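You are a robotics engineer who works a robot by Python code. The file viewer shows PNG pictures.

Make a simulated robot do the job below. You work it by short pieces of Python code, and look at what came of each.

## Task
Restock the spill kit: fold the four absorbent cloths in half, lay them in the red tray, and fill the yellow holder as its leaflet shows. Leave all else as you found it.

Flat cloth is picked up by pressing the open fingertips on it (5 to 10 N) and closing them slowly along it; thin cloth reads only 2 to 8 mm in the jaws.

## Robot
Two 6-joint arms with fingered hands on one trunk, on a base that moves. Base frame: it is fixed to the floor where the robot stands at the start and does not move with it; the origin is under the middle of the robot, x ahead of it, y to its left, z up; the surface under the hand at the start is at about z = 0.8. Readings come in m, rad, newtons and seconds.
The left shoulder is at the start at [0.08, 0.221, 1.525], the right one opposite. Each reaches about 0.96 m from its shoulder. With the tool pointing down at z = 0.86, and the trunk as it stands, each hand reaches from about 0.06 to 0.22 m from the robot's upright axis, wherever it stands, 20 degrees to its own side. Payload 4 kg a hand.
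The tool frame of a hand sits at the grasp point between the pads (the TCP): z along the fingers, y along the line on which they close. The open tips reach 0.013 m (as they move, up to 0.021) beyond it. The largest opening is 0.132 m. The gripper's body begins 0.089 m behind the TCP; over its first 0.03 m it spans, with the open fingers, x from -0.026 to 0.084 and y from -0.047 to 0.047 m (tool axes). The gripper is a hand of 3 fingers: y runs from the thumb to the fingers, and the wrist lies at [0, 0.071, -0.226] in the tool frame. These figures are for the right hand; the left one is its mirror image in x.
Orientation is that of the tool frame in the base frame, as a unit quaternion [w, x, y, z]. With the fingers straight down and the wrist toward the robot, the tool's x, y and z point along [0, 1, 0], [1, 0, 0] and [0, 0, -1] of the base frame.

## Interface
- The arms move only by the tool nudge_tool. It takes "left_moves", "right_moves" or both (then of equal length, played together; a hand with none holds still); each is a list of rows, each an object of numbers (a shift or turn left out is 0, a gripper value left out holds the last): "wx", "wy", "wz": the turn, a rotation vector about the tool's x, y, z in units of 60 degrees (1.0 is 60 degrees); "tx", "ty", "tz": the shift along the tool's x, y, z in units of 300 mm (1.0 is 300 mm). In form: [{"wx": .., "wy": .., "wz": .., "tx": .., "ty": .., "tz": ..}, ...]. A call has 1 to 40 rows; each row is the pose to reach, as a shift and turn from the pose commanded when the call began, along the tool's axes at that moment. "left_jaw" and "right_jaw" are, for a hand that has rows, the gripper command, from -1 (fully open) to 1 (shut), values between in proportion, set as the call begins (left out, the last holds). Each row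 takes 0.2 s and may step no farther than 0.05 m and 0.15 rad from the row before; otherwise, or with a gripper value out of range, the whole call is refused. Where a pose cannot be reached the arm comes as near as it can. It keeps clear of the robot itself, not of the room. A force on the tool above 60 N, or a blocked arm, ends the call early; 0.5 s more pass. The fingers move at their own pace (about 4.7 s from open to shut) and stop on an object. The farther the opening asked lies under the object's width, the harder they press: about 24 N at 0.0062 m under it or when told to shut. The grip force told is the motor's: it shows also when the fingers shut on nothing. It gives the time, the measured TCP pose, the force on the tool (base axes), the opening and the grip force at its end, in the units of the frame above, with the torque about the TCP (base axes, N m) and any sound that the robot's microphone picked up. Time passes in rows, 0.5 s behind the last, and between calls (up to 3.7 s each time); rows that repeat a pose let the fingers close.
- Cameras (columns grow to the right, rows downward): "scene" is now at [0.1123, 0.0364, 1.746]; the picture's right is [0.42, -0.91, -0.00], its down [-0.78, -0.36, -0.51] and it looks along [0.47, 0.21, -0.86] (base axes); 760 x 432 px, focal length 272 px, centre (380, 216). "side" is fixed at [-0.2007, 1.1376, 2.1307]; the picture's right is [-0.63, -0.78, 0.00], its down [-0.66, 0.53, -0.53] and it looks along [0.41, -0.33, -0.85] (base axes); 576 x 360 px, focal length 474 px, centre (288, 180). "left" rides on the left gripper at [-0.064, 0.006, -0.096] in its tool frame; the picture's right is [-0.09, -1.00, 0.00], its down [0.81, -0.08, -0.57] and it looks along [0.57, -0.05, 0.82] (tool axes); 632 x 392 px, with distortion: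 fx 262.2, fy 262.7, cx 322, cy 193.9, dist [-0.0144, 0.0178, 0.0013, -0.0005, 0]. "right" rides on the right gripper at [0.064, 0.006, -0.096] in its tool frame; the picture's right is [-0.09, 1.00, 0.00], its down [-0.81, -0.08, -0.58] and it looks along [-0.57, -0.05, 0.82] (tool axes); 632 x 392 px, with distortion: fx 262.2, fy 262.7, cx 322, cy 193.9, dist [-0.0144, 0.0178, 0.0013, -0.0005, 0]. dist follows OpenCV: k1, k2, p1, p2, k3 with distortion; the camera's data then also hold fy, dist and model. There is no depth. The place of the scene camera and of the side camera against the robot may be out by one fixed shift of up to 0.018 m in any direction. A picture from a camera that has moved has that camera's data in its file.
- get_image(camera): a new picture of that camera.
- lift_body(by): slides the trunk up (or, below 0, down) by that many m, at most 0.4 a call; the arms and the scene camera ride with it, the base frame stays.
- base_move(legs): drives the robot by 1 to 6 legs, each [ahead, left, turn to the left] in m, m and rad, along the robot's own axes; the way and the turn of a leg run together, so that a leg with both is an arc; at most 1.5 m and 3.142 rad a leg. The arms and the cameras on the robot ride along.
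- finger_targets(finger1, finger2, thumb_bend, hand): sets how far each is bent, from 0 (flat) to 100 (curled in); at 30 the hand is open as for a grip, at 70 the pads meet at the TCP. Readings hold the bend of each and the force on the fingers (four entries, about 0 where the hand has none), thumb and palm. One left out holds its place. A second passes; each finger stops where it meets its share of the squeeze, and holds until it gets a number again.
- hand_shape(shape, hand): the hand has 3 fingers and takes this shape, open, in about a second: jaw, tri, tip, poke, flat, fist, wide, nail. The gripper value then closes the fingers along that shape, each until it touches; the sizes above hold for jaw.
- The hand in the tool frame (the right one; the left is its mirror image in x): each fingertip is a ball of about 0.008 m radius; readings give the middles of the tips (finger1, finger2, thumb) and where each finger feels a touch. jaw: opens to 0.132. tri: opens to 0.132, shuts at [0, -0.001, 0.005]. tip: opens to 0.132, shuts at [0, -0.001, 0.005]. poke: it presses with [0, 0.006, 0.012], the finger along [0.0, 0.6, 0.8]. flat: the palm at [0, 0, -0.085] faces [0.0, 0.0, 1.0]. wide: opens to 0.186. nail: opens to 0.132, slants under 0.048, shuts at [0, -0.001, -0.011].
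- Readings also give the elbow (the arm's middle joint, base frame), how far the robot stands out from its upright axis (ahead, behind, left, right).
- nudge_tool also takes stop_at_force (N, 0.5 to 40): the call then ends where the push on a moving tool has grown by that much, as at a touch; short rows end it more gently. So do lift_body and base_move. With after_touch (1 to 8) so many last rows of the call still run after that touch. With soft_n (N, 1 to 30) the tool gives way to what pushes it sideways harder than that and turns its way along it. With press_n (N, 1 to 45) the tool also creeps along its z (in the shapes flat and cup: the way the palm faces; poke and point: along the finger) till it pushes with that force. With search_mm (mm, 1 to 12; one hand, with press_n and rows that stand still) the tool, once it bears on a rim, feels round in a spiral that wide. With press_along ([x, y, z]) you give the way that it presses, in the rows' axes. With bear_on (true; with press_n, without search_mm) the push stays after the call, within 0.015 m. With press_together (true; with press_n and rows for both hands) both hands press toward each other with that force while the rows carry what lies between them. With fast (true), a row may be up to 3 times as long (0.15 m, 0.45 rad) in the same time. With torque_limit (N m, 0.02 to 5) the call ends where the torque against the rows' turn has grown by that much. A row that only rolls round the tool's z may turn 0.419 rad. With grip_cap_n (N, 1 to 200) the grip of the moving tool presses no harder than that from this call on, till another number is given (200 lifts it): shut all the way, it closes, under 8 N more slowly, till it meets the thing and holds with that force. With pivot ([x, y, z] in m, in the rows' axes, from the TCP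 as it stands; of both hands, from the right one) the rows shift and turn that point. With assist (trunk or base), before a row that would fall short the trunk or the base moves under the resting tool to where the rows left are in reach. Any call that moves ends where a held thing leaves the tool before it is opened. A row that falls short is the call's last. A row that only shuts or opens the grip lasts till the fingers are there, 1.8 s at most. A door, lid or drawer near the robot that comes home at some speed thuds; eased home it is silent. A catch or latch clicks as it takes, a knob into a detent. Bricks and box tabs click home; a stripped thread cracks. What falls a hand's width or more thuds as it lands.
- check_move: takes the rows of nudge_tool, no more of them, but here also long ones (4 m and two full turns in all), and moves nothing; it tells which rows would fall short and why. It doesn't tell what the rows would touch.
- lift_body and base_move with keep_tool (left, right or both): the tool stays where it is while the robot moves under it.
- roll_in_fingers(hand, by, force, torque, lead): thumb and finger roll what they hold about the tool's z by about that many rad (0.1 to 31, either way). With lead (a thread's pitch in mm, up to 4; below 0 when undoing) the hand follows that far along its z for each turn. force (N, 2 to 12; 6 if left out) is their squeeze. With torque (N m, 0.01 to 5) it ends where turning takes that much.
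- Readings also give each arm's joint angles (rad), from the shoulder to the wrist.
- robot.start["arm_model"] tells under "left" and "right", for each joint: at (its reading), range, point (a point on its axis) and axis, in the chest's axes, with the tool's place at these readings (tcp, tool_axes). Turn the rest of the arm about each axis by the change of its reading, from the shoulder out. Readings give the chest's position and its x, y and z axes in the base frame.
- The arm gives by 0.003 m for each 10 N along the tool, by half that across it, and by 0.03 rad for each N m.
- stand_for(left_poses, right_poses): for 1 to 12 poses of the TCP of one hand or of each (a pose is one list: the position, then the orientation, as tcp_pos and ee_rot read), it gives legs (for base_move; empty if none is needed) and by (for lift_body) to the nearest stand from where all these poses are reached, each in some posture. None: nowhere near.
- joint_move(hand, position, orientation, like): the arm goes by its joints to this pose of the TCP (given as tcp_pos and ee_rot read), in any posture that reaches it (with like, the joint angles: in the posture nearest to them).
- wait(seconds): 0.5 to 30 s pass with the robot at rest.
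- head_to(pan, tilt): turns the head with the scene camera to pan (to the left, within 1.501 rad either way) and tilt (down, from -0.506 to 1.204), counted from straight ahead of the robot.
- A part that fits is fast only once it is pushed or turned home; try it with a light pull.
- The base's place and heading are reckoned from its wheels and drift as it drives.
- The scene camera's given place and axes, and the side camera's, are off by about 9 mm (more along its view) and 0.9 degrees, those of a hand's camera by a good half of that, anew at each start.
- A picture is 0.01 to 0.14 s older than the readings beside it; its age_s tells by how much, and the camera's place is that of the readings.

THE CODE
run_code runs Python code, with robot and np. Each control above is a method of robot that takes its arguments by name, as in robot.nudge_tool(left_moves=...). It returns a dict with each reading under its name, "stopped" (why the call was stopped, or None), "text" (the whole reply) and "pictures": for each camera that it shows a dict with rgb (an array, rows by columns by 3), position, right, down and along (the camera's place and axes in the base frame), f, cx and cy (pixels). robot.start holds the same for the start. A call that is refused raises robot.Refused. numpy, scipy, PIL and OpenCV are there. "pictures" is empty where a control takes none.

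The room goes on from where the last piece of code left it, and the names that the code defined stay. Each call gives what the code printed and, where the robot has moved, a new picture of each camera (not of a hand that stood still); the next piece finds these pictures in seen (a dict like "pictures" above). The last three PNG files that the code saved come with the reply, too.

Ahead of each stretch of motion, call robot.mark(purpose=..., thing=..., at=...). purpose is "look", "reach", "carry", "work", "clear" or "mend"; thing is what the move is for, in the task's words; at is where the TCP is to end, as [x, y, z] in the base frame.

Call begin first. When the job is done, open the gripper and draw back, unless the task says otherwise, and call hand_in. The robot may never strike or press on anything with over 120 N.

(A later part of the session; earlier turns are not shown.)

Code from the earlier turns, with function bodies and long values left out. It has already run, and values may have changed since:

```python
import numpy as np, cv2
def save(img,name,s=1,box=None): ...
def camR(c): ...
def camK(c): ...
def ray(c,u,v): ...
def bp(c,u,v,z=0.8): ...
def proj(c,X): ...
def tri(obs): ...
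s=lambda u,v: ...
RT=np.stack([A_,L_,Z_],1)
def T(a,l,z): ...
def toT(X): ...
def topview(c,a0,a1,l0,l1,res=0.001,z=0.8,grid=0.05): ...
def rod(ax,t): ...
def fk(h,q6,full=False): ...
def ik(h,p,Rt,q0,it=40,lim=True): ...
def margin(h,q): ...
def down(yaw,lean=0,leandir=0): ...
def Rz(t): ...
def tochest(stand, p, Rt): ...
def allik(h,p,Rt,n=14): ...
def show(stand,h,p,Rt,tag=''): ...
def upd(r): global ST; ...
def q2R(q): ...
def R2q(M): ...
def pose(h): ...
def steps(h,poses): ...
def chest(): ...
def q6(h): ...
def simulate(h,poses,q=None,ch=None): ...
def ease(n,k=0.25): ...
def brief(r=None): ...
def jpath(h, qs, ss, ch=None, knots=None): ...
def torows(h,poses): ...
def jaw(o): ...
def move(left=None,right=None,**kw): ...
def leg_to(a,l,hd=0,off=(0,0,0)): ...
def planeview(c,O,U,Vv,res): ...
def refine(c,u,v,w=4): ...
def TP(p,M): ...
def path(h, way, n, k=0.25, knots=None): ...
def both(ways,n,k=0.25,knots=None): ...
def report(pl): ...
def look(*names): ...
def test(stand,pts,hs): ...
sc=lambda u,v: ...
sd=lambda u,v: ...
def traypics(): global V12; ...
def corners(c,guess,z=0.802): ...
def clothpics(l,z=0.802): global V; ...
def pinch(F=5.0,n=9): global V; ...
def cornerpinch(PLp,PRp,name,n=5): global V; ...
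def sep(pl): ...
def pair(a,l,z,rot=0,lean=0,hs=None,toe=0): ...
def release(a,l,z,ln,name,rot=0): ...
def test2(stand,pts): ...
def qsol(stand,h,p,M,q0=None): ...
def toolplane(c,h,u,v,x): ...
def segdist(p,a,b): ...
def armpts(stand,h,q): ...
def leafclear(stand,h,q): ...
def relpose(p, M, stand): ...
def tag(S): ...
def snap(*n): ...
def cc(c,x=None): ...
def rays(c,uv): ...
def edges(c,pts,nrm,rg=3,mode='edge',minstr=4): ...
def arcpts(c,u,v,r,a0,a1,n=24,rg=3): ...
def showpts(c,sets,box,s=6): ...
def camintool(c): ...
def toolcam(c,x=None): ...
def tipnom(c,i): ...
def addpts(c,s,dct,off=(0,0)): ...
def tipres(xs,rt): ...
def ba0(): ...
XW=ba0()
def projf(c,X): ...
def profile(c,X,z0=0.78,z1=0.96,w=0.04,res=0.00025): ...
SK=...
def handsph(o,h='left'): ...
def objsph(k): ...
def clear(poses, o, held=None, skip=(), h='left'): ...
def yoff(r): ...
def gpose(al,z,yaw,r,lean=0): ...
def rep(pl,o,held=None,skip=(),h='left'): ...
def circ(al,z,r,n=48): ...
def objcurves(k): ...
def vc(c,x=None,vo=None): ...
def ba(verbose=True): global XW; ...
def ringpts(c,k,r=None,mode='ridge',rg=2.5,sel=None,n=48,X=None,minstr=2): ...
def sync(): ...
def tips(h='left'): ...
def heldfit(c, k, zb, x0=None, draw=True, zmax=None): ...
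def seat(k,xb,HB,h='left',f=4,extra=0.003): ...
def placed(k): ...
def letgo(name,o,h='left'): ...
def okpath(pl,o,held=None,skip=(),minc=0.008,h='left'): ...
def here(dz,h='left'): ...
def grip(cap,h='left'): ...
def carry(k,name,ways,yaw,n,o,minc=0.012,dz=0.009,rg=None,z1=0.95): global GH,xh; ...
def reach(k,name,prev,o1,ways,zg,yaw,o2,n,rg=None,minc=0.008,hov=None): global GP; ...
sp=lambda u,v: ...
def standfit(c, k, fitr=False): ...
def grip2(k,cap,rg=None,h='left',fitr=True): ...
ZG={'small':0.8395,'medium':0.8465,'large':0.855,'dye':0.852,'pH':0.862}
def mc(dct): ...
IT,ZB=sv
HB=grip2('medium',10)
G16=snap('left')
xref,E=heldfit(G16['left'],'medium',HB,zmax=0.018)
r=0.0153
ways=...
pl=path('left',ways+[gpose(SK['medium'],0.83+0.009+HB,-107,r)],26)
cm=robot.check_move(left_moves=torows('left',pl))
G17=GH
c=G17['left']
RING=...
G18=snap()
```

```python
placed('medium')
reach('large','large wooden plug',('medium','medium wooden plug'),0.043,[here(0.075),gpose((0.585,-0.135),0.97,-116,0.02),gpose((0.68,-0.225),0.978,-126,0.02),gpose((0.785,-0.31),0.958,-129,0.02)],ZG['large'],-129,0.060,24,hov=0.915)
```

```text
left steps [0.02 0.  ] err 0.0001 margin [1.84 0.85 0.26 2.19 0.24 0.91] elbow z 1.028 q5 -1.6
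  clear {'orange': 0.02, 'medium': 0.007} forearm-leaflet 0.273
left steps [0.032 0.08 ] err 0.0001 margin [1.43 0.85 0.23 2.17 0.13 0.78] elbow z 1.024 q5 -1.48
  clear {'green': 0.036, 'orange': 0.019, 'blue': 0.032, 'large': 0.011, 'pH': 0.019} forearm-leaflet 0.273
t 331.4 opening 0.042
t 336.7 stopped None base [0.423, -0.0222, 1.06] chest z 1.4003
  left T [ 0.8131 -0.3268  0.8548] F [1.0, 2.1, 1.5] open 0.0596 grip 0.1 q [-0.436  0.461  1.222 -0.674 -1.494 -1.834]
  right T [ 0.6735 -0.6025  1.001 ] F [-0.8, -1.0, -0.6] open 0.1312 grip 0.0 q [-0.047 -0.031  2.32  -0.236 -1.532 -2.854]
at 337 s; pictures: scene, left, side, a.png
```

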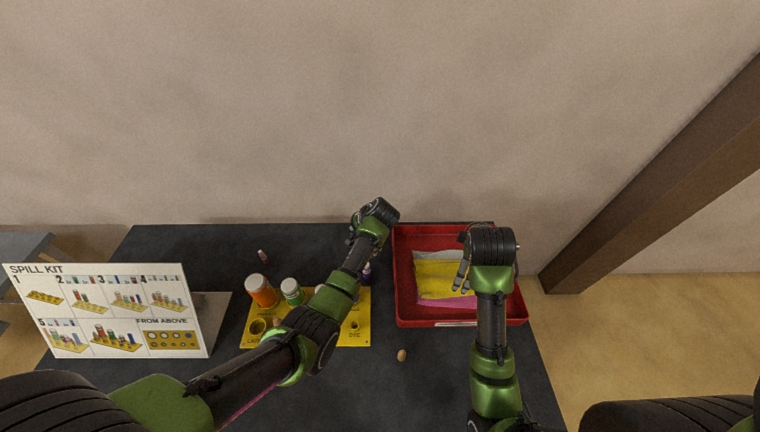

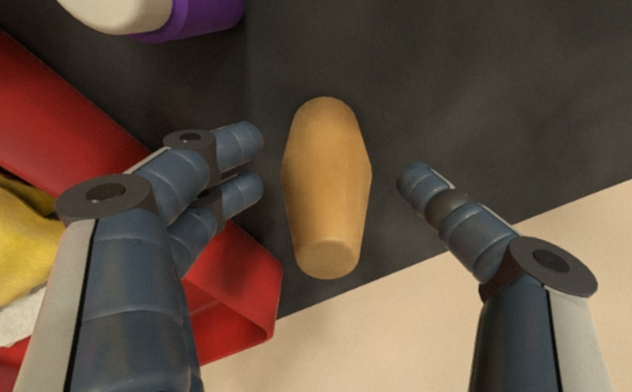

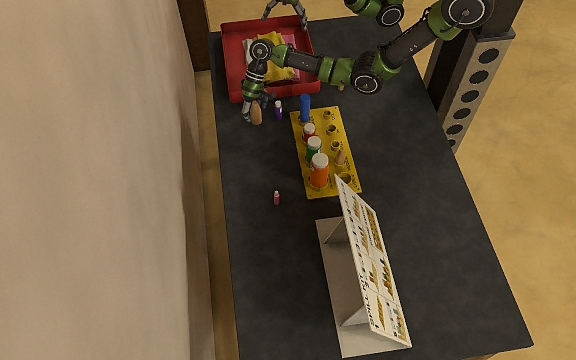

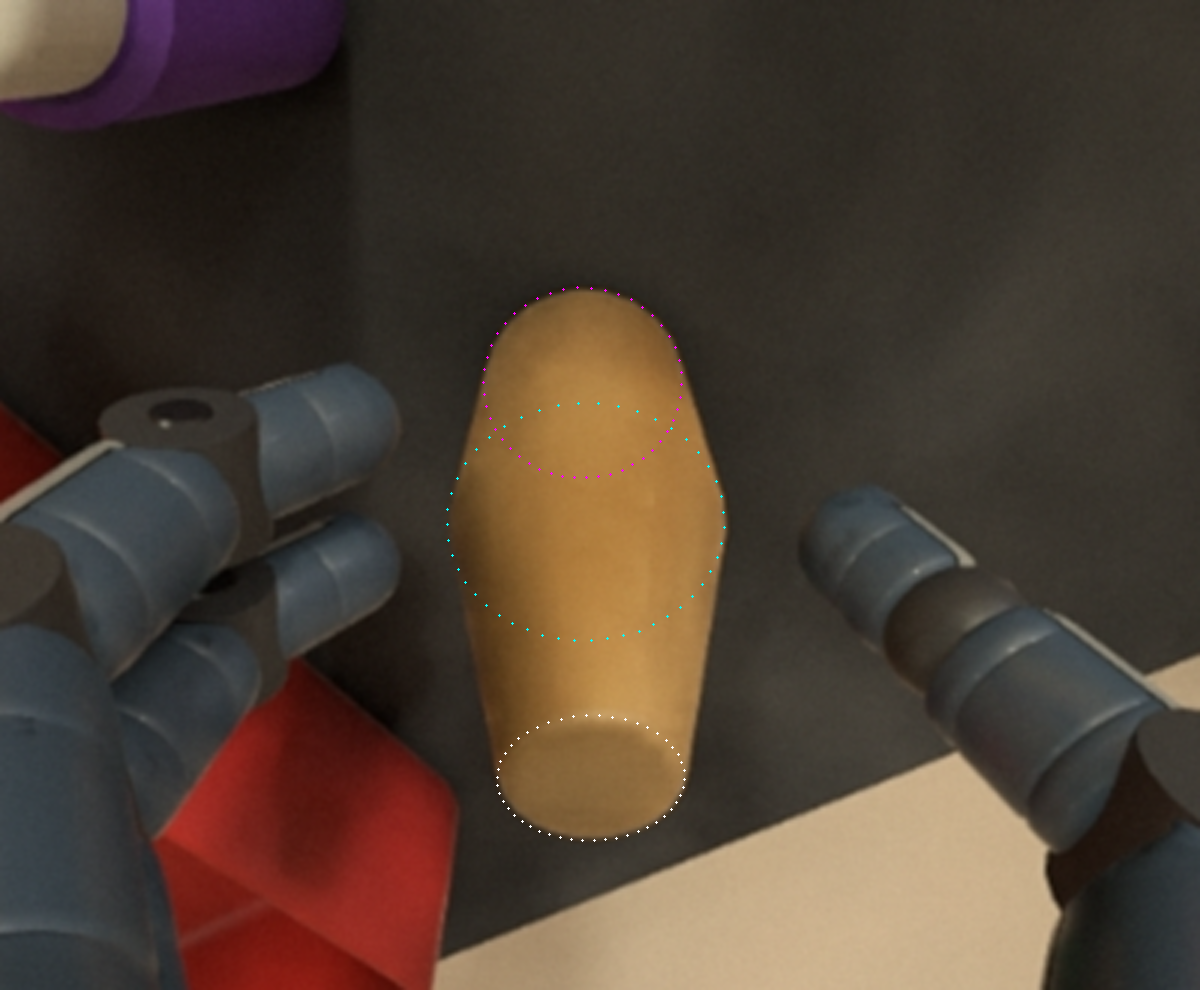

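```python
HB=grip2('large',11);G19=snap('left');xref,E=heldfit(G19['left'],'large',HB,zmax=0.028)
r=0.0197
ways=[here(0.05),gpose((0.78,-0.295),0.965,-129,r),gpose((0.665,-0.175),1.005,-131,r),gpose((0.575,-0.075),0.995,-134,r),gpose((0.549,-0.03),0.96,-135,r)]
carry('large','large wooden plug',ways,-136,27,0.032)
```

```text
stands at [ 0.8119 -0.3281] r 0.0198 shift mm [ 0.6 -0. ] rms 0.13 [24, 16, 16]
  shift mm (tool) [-0.1  0.8  0. ]
t 338.6 stopped None base [0.423, -0.0222, 1.06] chest z 1.4003
  left T [ 0.8131 -0.3269  0.8546] F [0.7, 2.3, 1.3] open 0.0318 grip 8.0 q [-0.436  0.461  1.222 -0.674 -1.494 -1.834]
  right T [ 0.6735 -0.6025  1.001 ] F [-0.4, -0.8, -0.2] open 0.1312 grip 0.0 q [-0.047 -0.03   2.32  -0.236 -1.532 -2.854]
  tips [[-0.0126, 0.024, 0.0055], [0.0124, 0.0227, 0.005], [0.0004, -0.0251, 0.004]] forces [4.7, 2.8, 0.0, 0.0, 7.6, 0.1] torque [-0.41, 0.14, 0.02] ['left_touch: [[-0.0095, 0.0177, 0.0047], [0.0077, 0.0179, 0.0059], [-0.0011, -0.018, 0.0045]]']
  held large bottom xy mm [-0.3  1.1] grip xy [0.  0.5] rms 0.61 [24, 11, 16]
  at the seat, opened: {'orange': 0.02, 'medium': 0.015}
left steps [0.03  0.011] err 0.0 margin [1.44 0.81 0.11 2.19 0.16 0.24] elbow z 1.024 q5 -1.29
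  clear {'green': 0.023, 'orange': 0.02, 'pH': 0.021, 'medium': 0.022} forearm-leaflet 0.218
t 344.4 stopped None base [0.423, -0.0222, 1.06] chest z 1.4003
  left T [ 0.5496 -0.0252  0.8938] F [0.5, 1.8, 2.2] open 0.0316 grip 7.7 q [ 0.333 -0.347  2.278 -0.279 -1.281 -2.73 ]
  right T [ 0.6734 -0.6018  1.0011] F [-0.7, -1.1, -0.2] open 0.1312 grip 0.1 q [-0.047 -0.028  2.314 -0.236 -1.531 -2.854]
  tips [[-0.0123, 0.0243, 0.0067], [0.0124, 0.0227, 0.005], [0.0004, -0.0251, 0.004]] forces [4.6, 3.5, 0.0, 0.1, 7.7, 0.0] torque [-0.36, 0.11, 0.0] ['left_touch: [[-0.0093, 0.0181, 0.0061], [0.0082, 0.0187, 0.0044], [-0.0007, -0.0177, 0.0039]]']
  held large bottom xy mm [0.5 1.3] grip xy [ 1.6 -0.6] rms 1.81 [24, 11, 16]
at 344 s; pictures: scene, left, side, a.png, b.png
```

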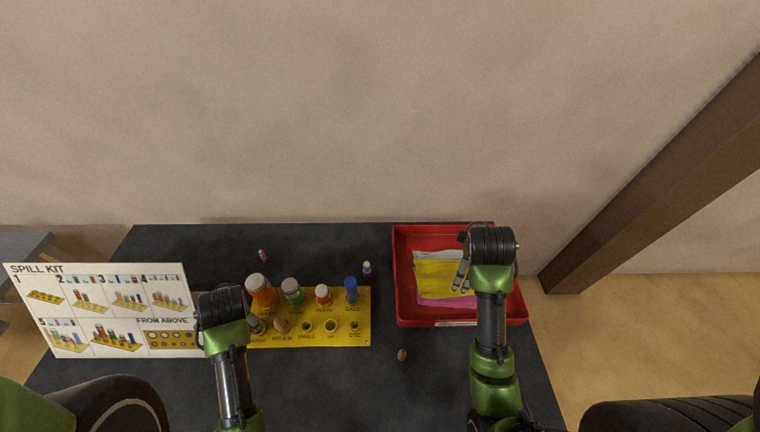

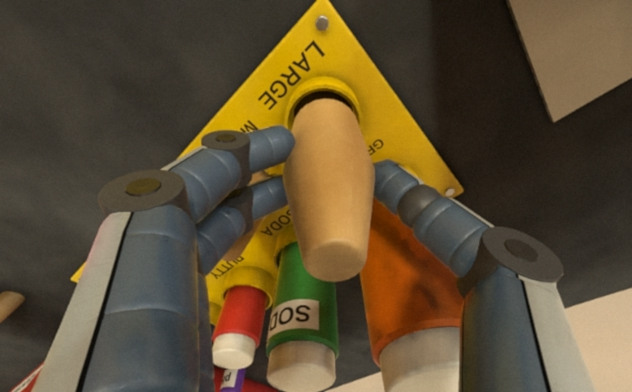

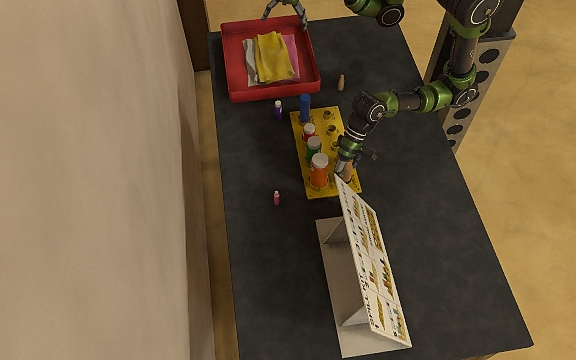

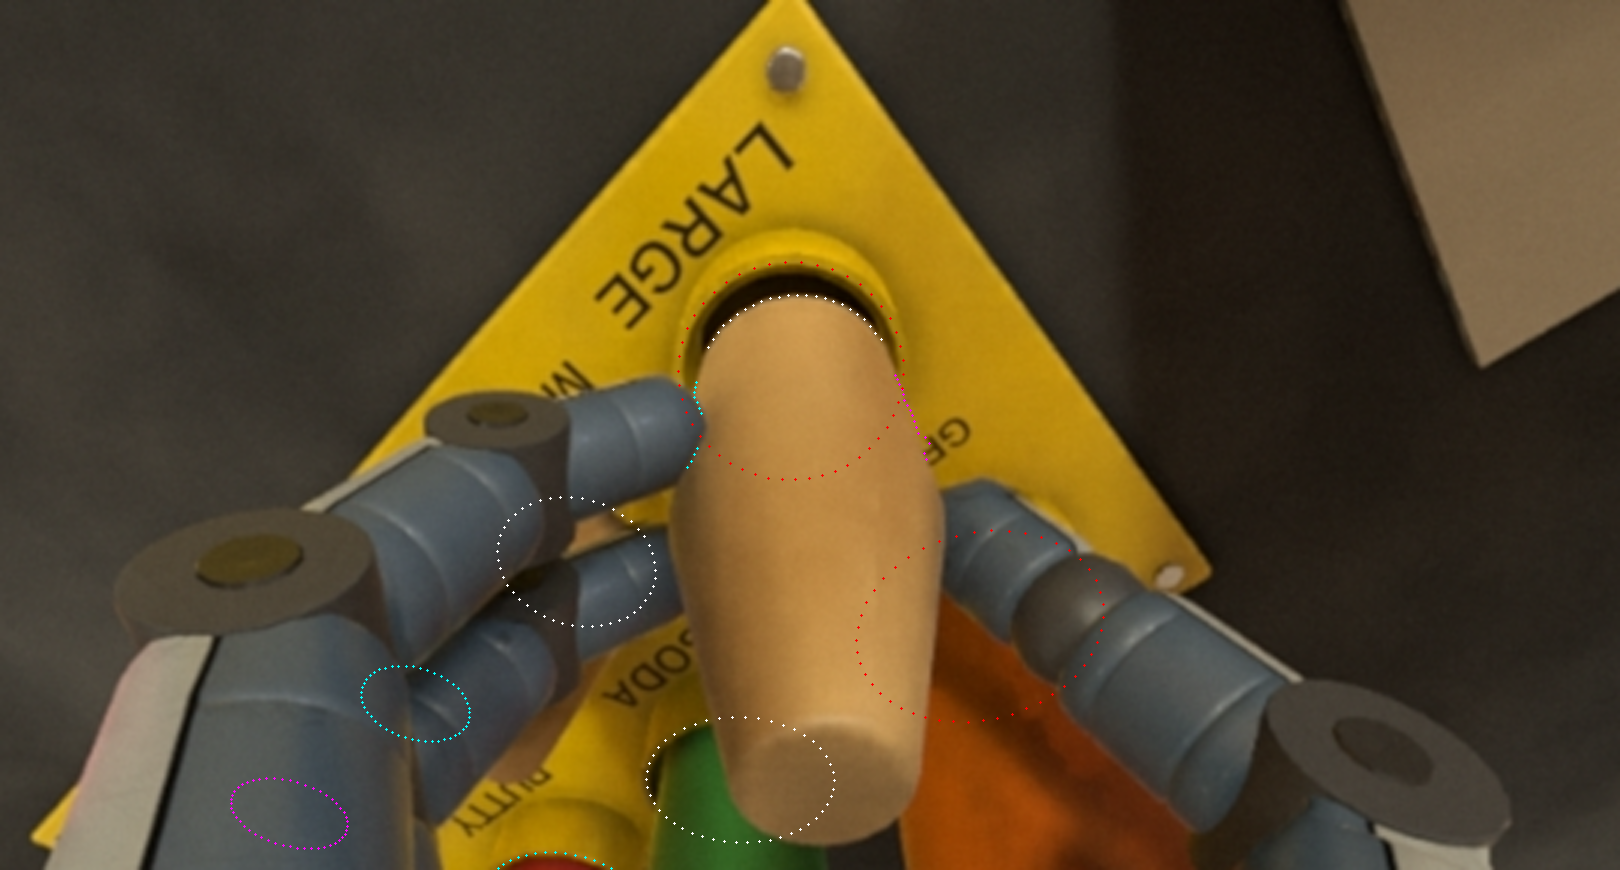

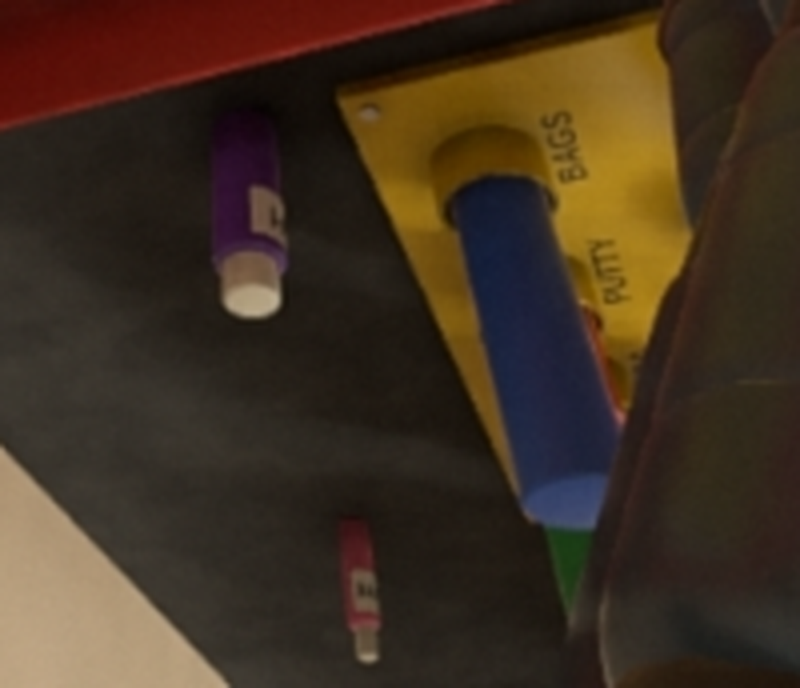

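```python
G20=GH
seat('large',np.array([0.0003,0.0009]),HB,f=3.5)
G21=snap();save(G21['left']['rgb'],'a.png',2)
placed('large')
r=0.0107
ways=[here(0.07),gpose((0.53,-0.07),0.965,-139,r),gpose((0.50,-0.25),0.945,-160,r),gpose((0.484,-0.41),0.915,-177,r)]
pl=path('left',ways+[gpose(IT['small'],0.88,-180,r),gpose(IT['small'],ZG['small'],-180,r)],28);rep(pl,0.05)
print(robot.check_move(left_moves=torows('left',pl))['text'][:500])
so=simulate('left',pl);print((so[-1][2]@RT).round(3))
cp,cR=chest();print(((fk('right',q6('right'),True)[2]@cR.T+cp)@RT).round(3))
```

```text
bottom at [ 0.5495 -0.0259  0.8402] correction mm [-0.5 -1.2  0. ]
t 346.9 stopped stopped in row 8 (left hand): the force on the tool changed by as much as was asked; the commanded pose now lies on the row's line, as far along as the tool got base [0.423, -0.0222, 1.06] chest z 1.4002
  left T [ 0.5496 -0.0264  0.8615] F [1.4, 2.3, 1.9] open 0.032 grip 10.5 q [ 0.328 -0.368  2.197 -0.291 -1.185 -2.695]
  right T [ 0.6737 -0.6017  1.001 ] F [-0.5, -0.8, -0.3] open 0.1312 grip 0.0 q [-0.047 -0.028  2.314 -0.236 -1.531 -2.854]
  tips [[-0.0112, 0.0244, 0.0054], [0.0124, 0.0227, 0.005], [0.0004, -0.0251, 0.004]] forces [5.9, 4.2, 0.1, 0.1, 9.9, 0.0] torque [-0.41, 0.23, 0.03] ['left_touch: [[-0.0096, 0.0179, 0.0048], [0.0074, 0.0179, 0.005], [0.0001, -0.0179, 0.0046]]']
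  bottom z now 0.8079
left steps [0.029 0.056] err 0.0001 margin [0.76 0.71 0.03 2.25 0.34 0.24] elbow z 1.024 q5 -1.2
  clear {'orange': 0.02, 'large': 0.006, 'small': 0.015, 'medium': 0.016} forearm-leaflet 0.212
every row is in reach
left fingertips at the last pose, as now bent (base frame): [[0.601, 0.182, 0.834], [0.622, 0.171, 0.834], [0.636, 0.218, 0.835]]
[[ 0.266 -0.158  1.504]
 [ 0.266 -0.158  1.401]
 [ 0.256 -0.137  1.024]
 [ 0.309 -0.24   1.012]
 [ 0.413 -0.441  1.065]
 [ 0.458 -0.441  1.011]
 [ 0.483 -0.441  0.84 ]]
[[ 0.271 -0.6    1.504]
 [ 0.271 -0.6    1.4  ]
 [ 0.299 -0.598  1.025]
 [ 0.407 -0.591  1.068]
 [ 0.582 -0.581  1.221]
 [ 0.629 -0.595  1.171]]
at 347 s; pictures: scene, left, side, a.png
```

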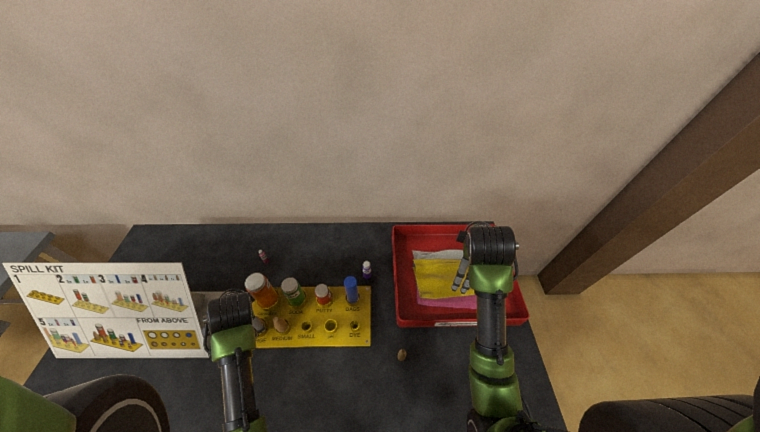

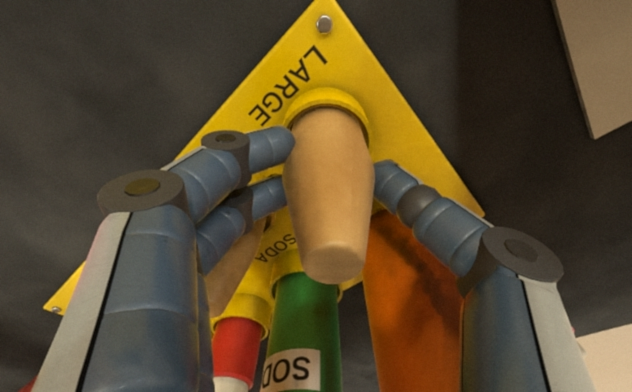

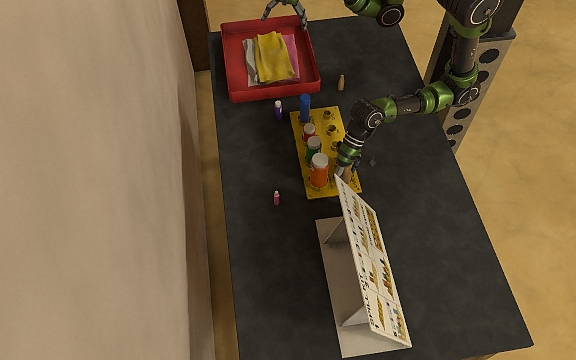

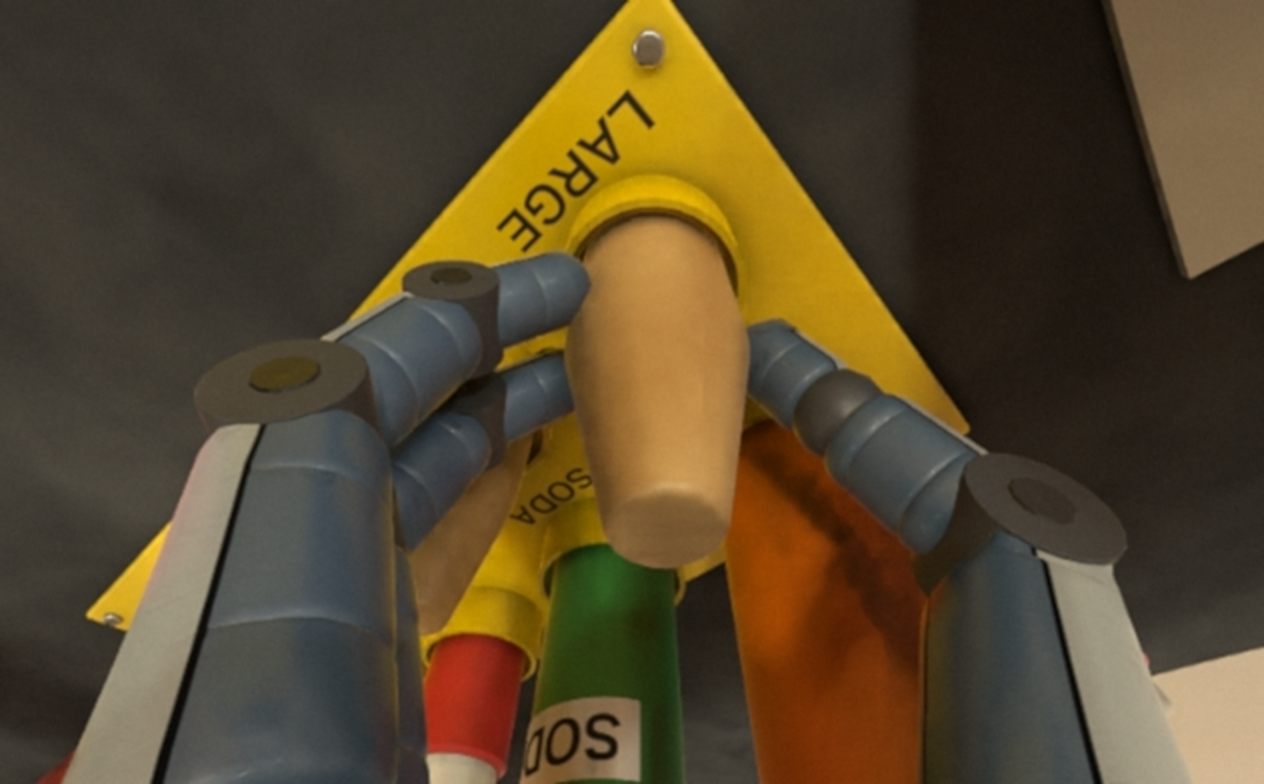

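```python
ways=[here(0.068),gpose((0.546,-0.075),0.958,-139,r),gpose((0.53,-0.25),0.94,-158,r),gpose((0.49,-0.41),0.912,-177,r)]
reach('small','small wooden plug',('large','large wooden plug'),0.051,ways,ZG['small'],-180,0.046,26,hov=0.88)
```

```text
left steps [0.017 0.   ] err 0.0001 margin [1.54 0.8  0.22 2.57 0.61 0.25] elbow z 1.031 q5 -1.21
  clear {'orange': 0.02, 'large': 0.007, 'medium': 0.017} forearm-leaflet 0.212
left steps [0.031 0.057] err 0.0001 margin [0.76 0.8  0.1  2.25 0.37 0.25] elbow z 1.024 q5 -1.21
  clear {'orange': 0.02, 'small': 0.013, 'medium': 0.017} forearm-leaflet 0.212
t 348.1 opening 0.0506
t 353.8 stopped None base [0.423, -0.0222, 1.06] chest z 1.4003
  left T [ 0.4823 -0.4417  0.8389] F [-0.3, 0.4, 3.5] open 0.046 grip 0.0 q [-1.124 -0.162  1.962 -0.62  -1.471 -2.073]
  right T [ 0.6734 -0.6024  1.001 ] F [-0.4, -1.0, -0.6] open 0.1312 grip 0.2 q [-0.047 -0.028  2.314 -0.236 -1.531 -2.854]
at 354 s; pictures: scene, left, side, a.png
```

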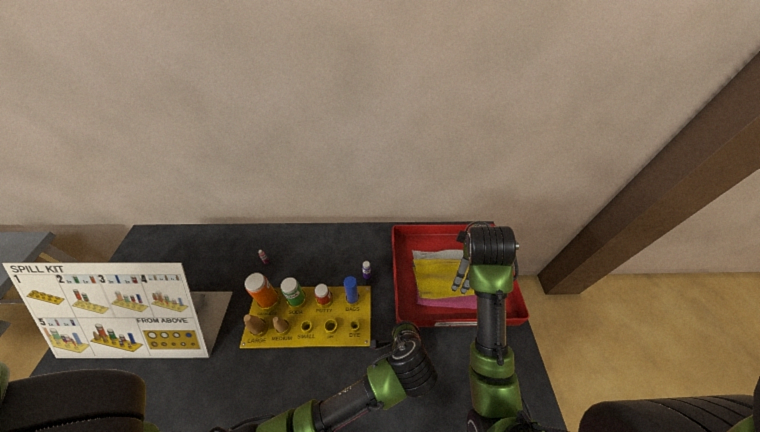

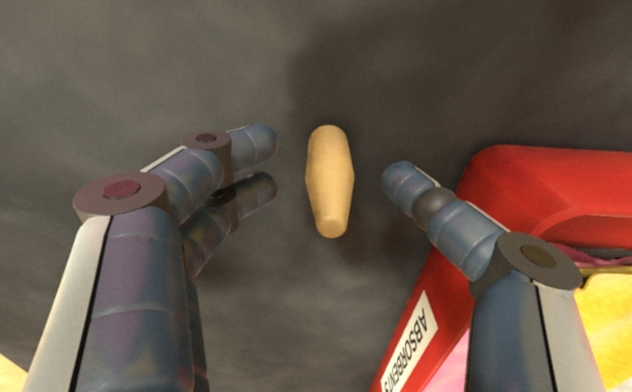

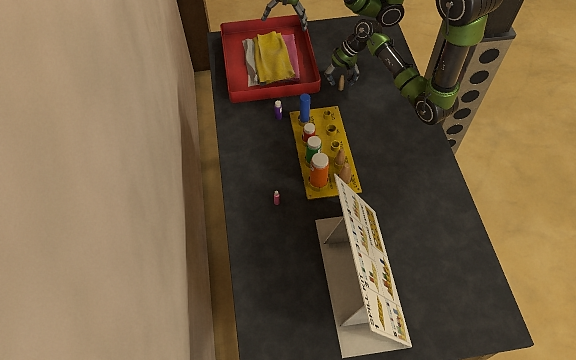

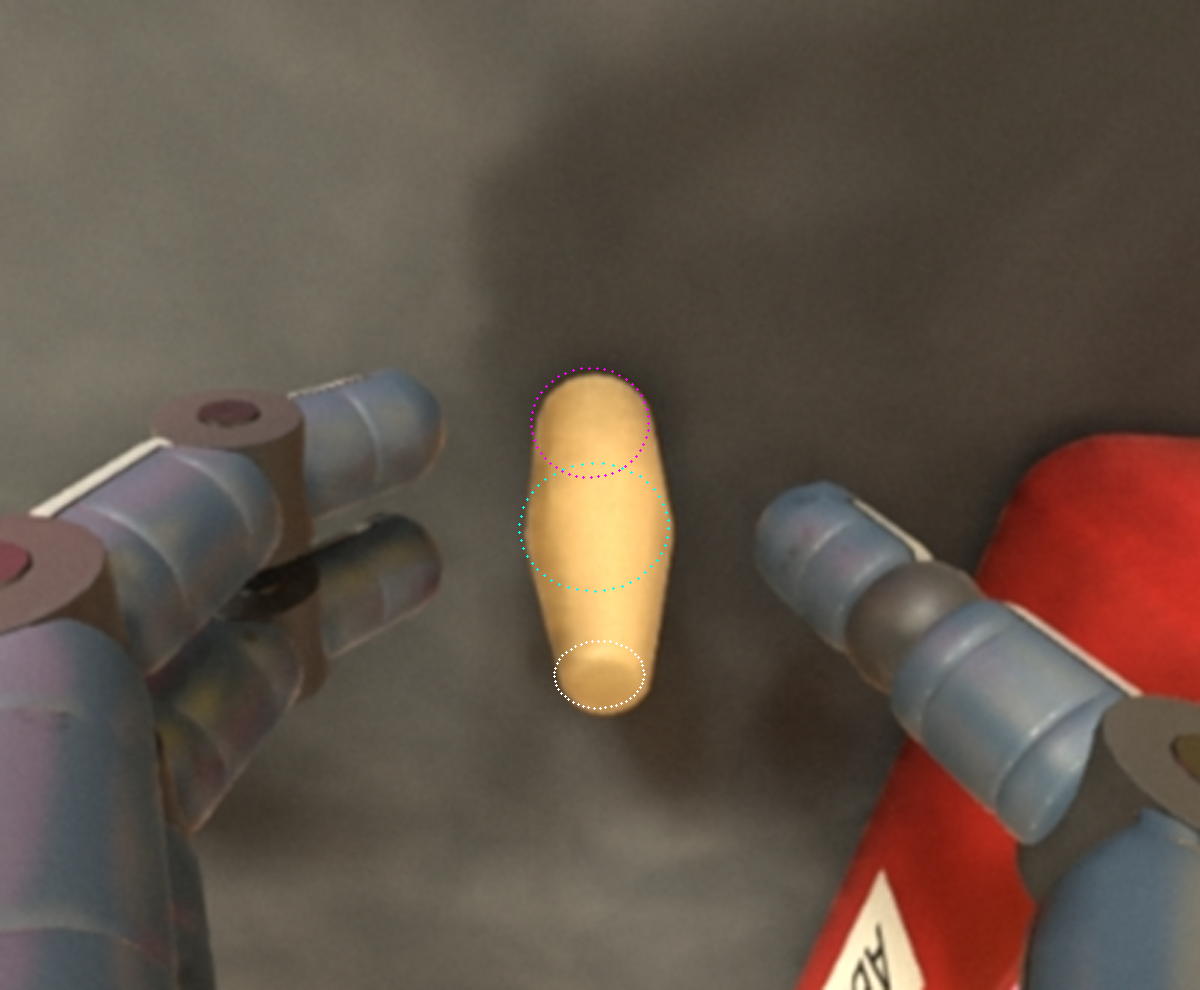

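```python
HB=grip2('small',10);G22=snap('left');xref,E=heldfit(G22['left'],'small',HB,zmax=0.02)
save(showpts(G22['left'],E,(200,50,450,300),4),'c.png',1)
r=0.0107
ways=[here(0.03),gpose((0.492,-0.39),0.905,-172,r),gpose((0.525,-0.25),0.925,-138,r),gpose((0.548,-0.18),0.92,-123,r)]
carry('small','small wooden plug',ways,-121,22,0.013,minc=0.01)
```

```text
stands at [ 0.4824 -0.4423] r 0.0107 shift mm [ 0.9 -1.2] rms 0.14 [24, 16, 16]
  shift mm (tool) [ 0.6 -1.9 -0. ]
t 355.8 stopped None base [0.423, -0.0222, 1.06] chest z 1.4003
  left T [ 0.4842 -0.442   0.8394] F [-0.3, 0.6, 2.9] open 0.014 grip 10.1 q [-1.119 -0.159  1.962 -0.618 -1.47  -2.079]
  right T [ 0.6734 -0.6024  1.001 ] F [-0.5, -0.8, -0.6] open 0.1312 grip 0.1 q [-0.047 -0.028  2.314 -0.236 -1.531 -2.854]
  tips [[-0.0118, 0.0157, 0.0054], [0.0117, 0.0112, 0.0057], [-0.0002, -0.0149, 0.0031]] forces [4.9, 4.7, 0.1, 0.0, 8.7, 0.1] torque [-0.21, 0.01, -0.04] ['left_touch: [[-0.0075, 0.01, 0.0054], [0.0073, 0.0083, 0.0048], [-0.001, -0.0087, 0.0026]]']
  held small bottom xy mm [0.4 1.2] grip xy [0.1 0.9] rms 0.67 [23, 11, 16]
  at the seat, opened: {'green': 0.013, 'medium': 0.014}
left steps [0.024 0.092] err 0.0 margin [0.76 0.85 0.23 2.17 0.23 0.84] elbow z 1.024 q5 -1.47
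  clear {'green': 0.015, 'medium': 0.024} forearm-leaflet 0.339
t 360.6 stopped None base [0.423, -0.0222, 1.06] chest z 1.4003
  left T [ 0.5546 -0.1651  0.8758] F [0.6, 2.5, 1.9] open 0.0136 grip 10.4 q [-0.279 -0.314  2.201 -0.665 -1.644 -1.979]
  right T [ 0.6734 -0.6019  1.0011] F [-0.3, -0.7, -0.3] open 0.1312 grip 0.1 q [-0.047 -0.028  2.314 -0.236 -1.531 -2.854]
  tips [[-0.0118, 0.0157, 0.0054], [0.012, 0.0128, 0.0049], [-0.0002, -0.0149, 0.0031]] forces [5.3, 4.1, 0.0, 0.1, 8.3, 0.0] torque [-0.44, 0.1, 0.03] ['left_touch: [[-0.0082, 0.0101, 0.0048], [0.0069, 0.0079, 0.0048], [-0.0011, -0.0075, 0.0033]]']
  held small bottom xy mm [0.1 1.3] grip xy [0.  1.4] rms 0.61 [23, 10, 16]
at 361 s; pictures: scene, left, side, c.png, a.png, b.png
```

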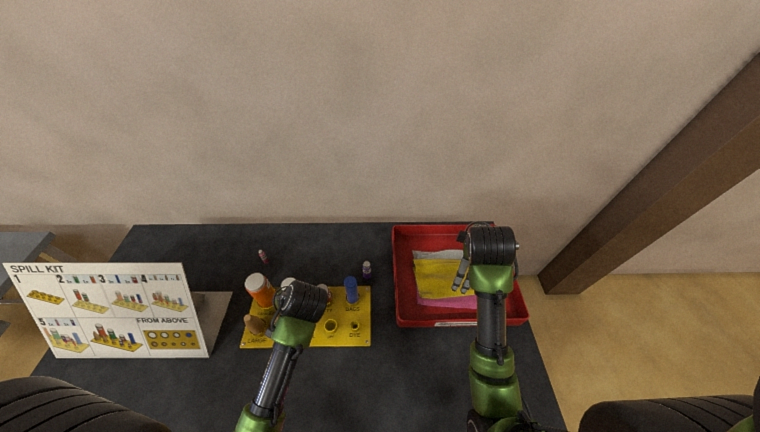

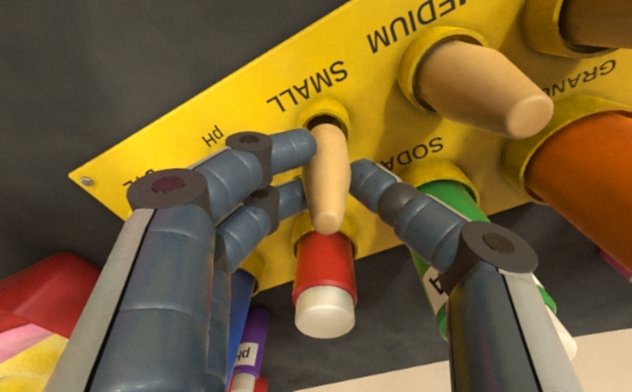

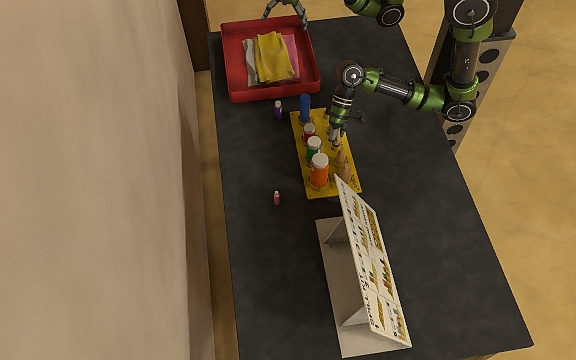

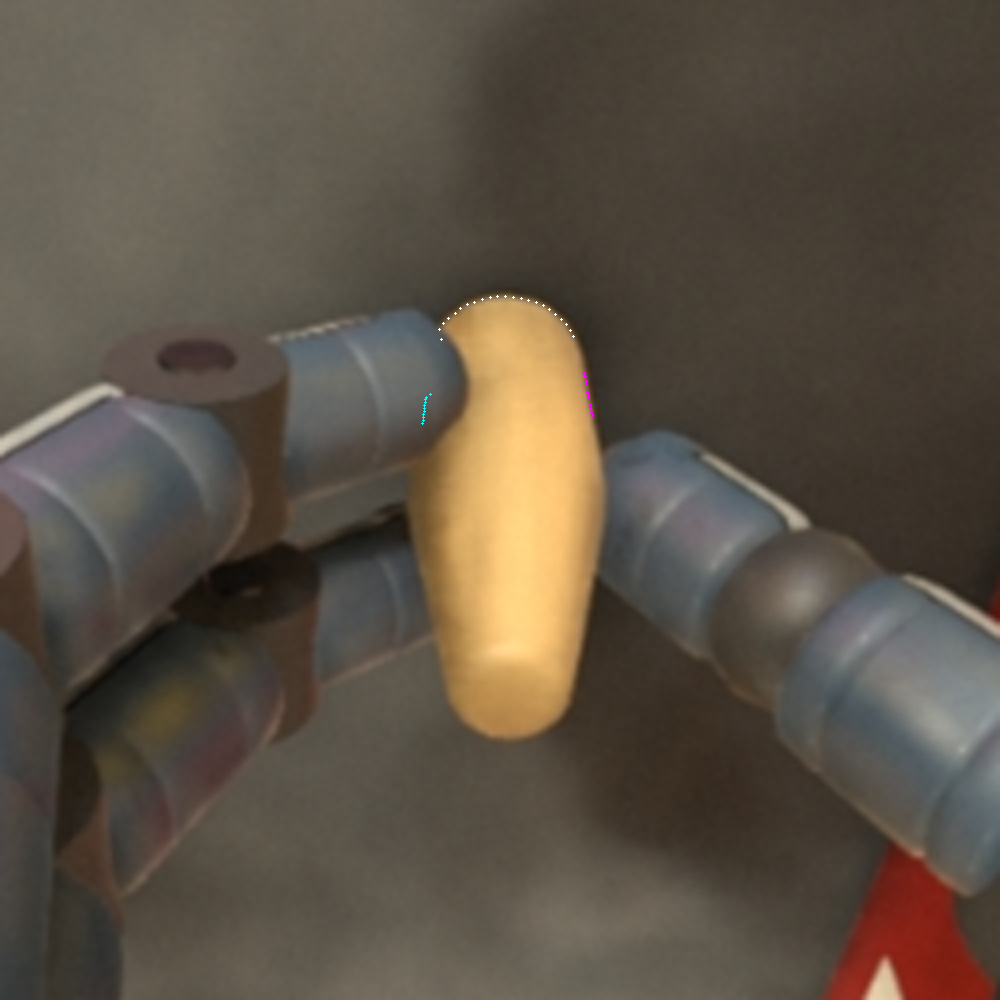

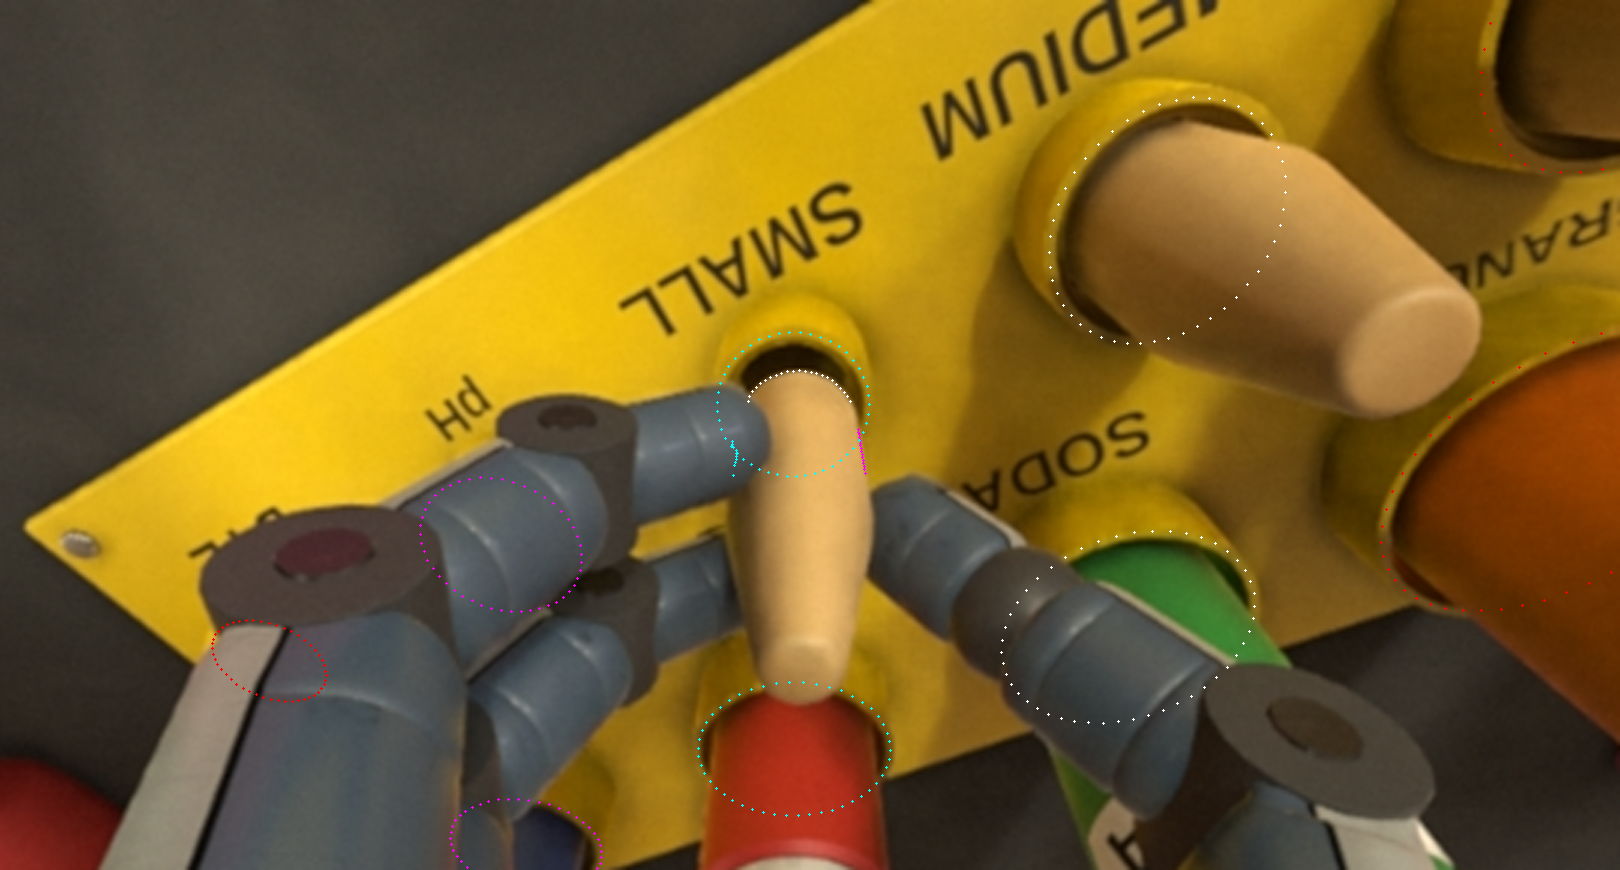

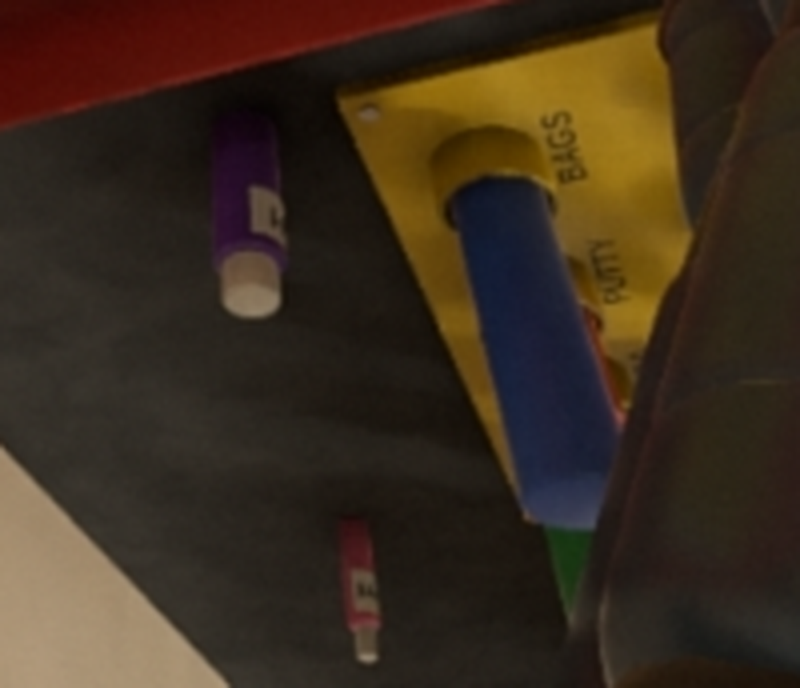

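```python
G23=GH
seat('small',np.array([0.0002,0.0013]),HB,f=3.5)
G24=snap();save(G24['left']['rgb'],'a.png',2)
```

```text
bottom at [ 0.554  -0.1666  0.8374] correction mm [-0.8 -0.4  0. ]
t 362.9 stopped stopped in row 7 (left hand): the force on the tool changed by as much as was asked; the commanded pose now lies on the row's line, as far along as the tool got base [0.423, -0.0222, 1.06] chest z 1.4002
  left T [ 0.5542 -0.1653  0.8462] F [1.1, 1.8, 1.9] open 0.0134 grip 10.0 q [-0.281 -0.33   2.126 -0.663 -1.574 -1.923]
  right T [ 0.6736 -0.6019  1.0011] F [-0.3, -1.1, -0.6] open 0.1312 grip 0.1 q [-0.047 -0.028  2.314 -0.236 -1.531 -2.854]
  tips [[-0.0118, 0.0157, 0.0054], [0.012, 0.0128, 0.0049], [-0.0002, -0.0149, 0.0031]] forces [5.6, 4.5, 0.0, 0.0, 8.6, 0.0] torque [-0.34, 0.16, 0.03] ['left_touch: [[-0.0085, 0.0095, 0.0052], [0.0069, 0.0085, 0.0052], [-0.0006, -0.0074, 0.0023]]']
  bottom z now 0.8078
at 363 s; pictures: scene, left, side, a.png
```

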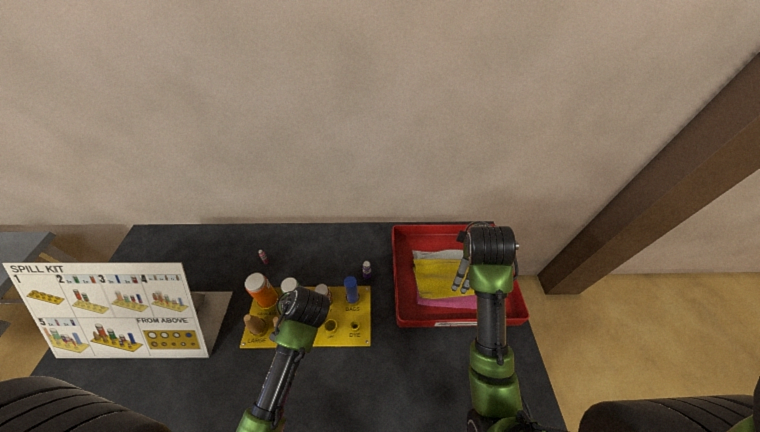

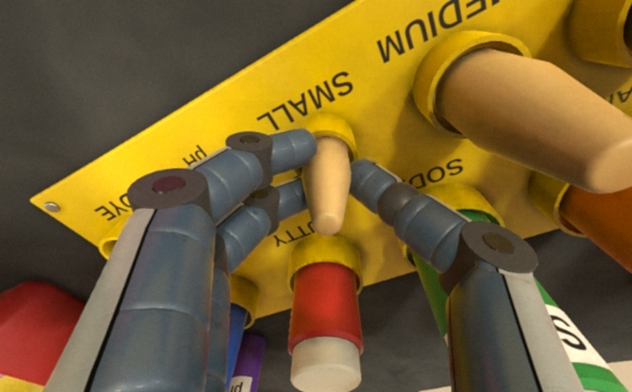

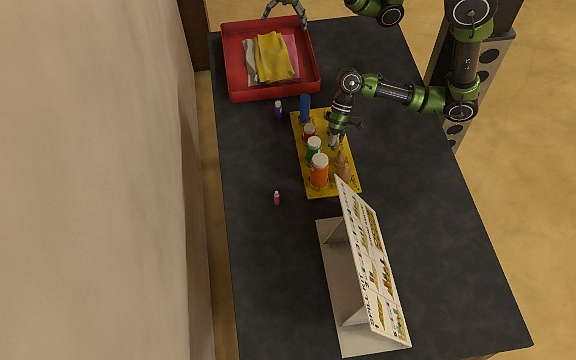

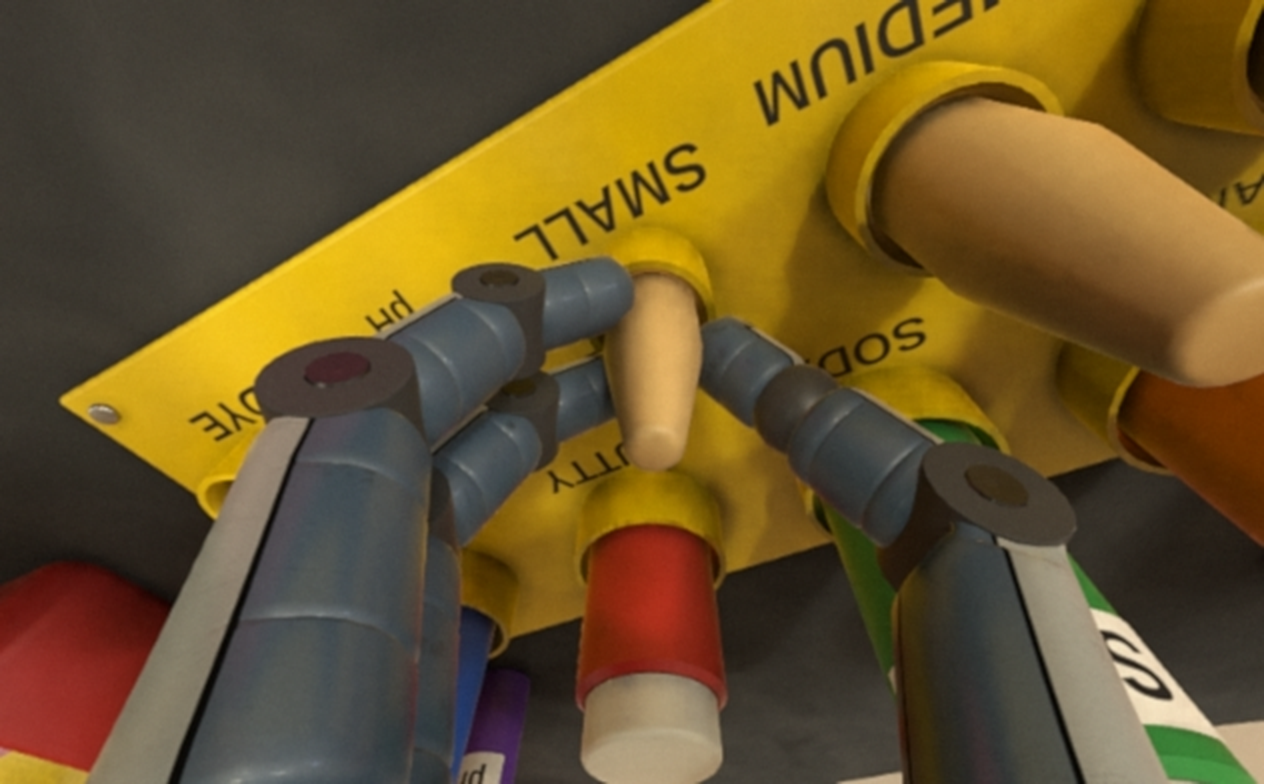

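```python
placed('small');r=0.009
ways=[here(0.08),gpose((0.585,-0.15),0.972,-124,r),gpose((0.68,-0.075),0.988,-129,r),gpose((0.765,0.005),0.955,-133,r)]
reach('dye','pink DYE bottle',('small','small wooden plug'),0.032,ways,0.851,-134,0.040,24,hov=0.895)
```

```text
left steps [0.021 0.   ] err 0.0001 margin [1.6  0.83 0.28 2.19 0.27 0.94] elbow z 1.029 q5 -1.58
  clear {'green': 0.013, 'small': 0.006, 'medium': 0.015} forearm-leaflet 0.334
left steps [0.029 0.026] err 0.0001 margin [1.6  0.83 0.21 2.19 0.19 0.36] elbow z 1.024 q5 -1.16
  clear {'green': 0.012, 'orange': 0.034, 'dye': 0.011, 'medium': 0.015} forearm-leaflet 0.147
t 364.4 opening 0.0312
t 369.8 stopped None base [0.423, -0.0222, 1.06] chest z 1.4003
  left T [0.7775 0.0205 0.8508] F [0.4, 3.0, 2.4] open 0.0388 grip 0.0 q [ 0.257  0.255  1.515 -0.365 -1.171 -2.564]
  right T [ 0.6735 -0.6017  1.0012] F [0.1, -1.0, -0.5] open 0.1312 grip 0.1 q [-0.047 -0.03   2.318 -0.236 -1.532 -2.854]
at 370 s; pictures: scene, left, side, a.png
```

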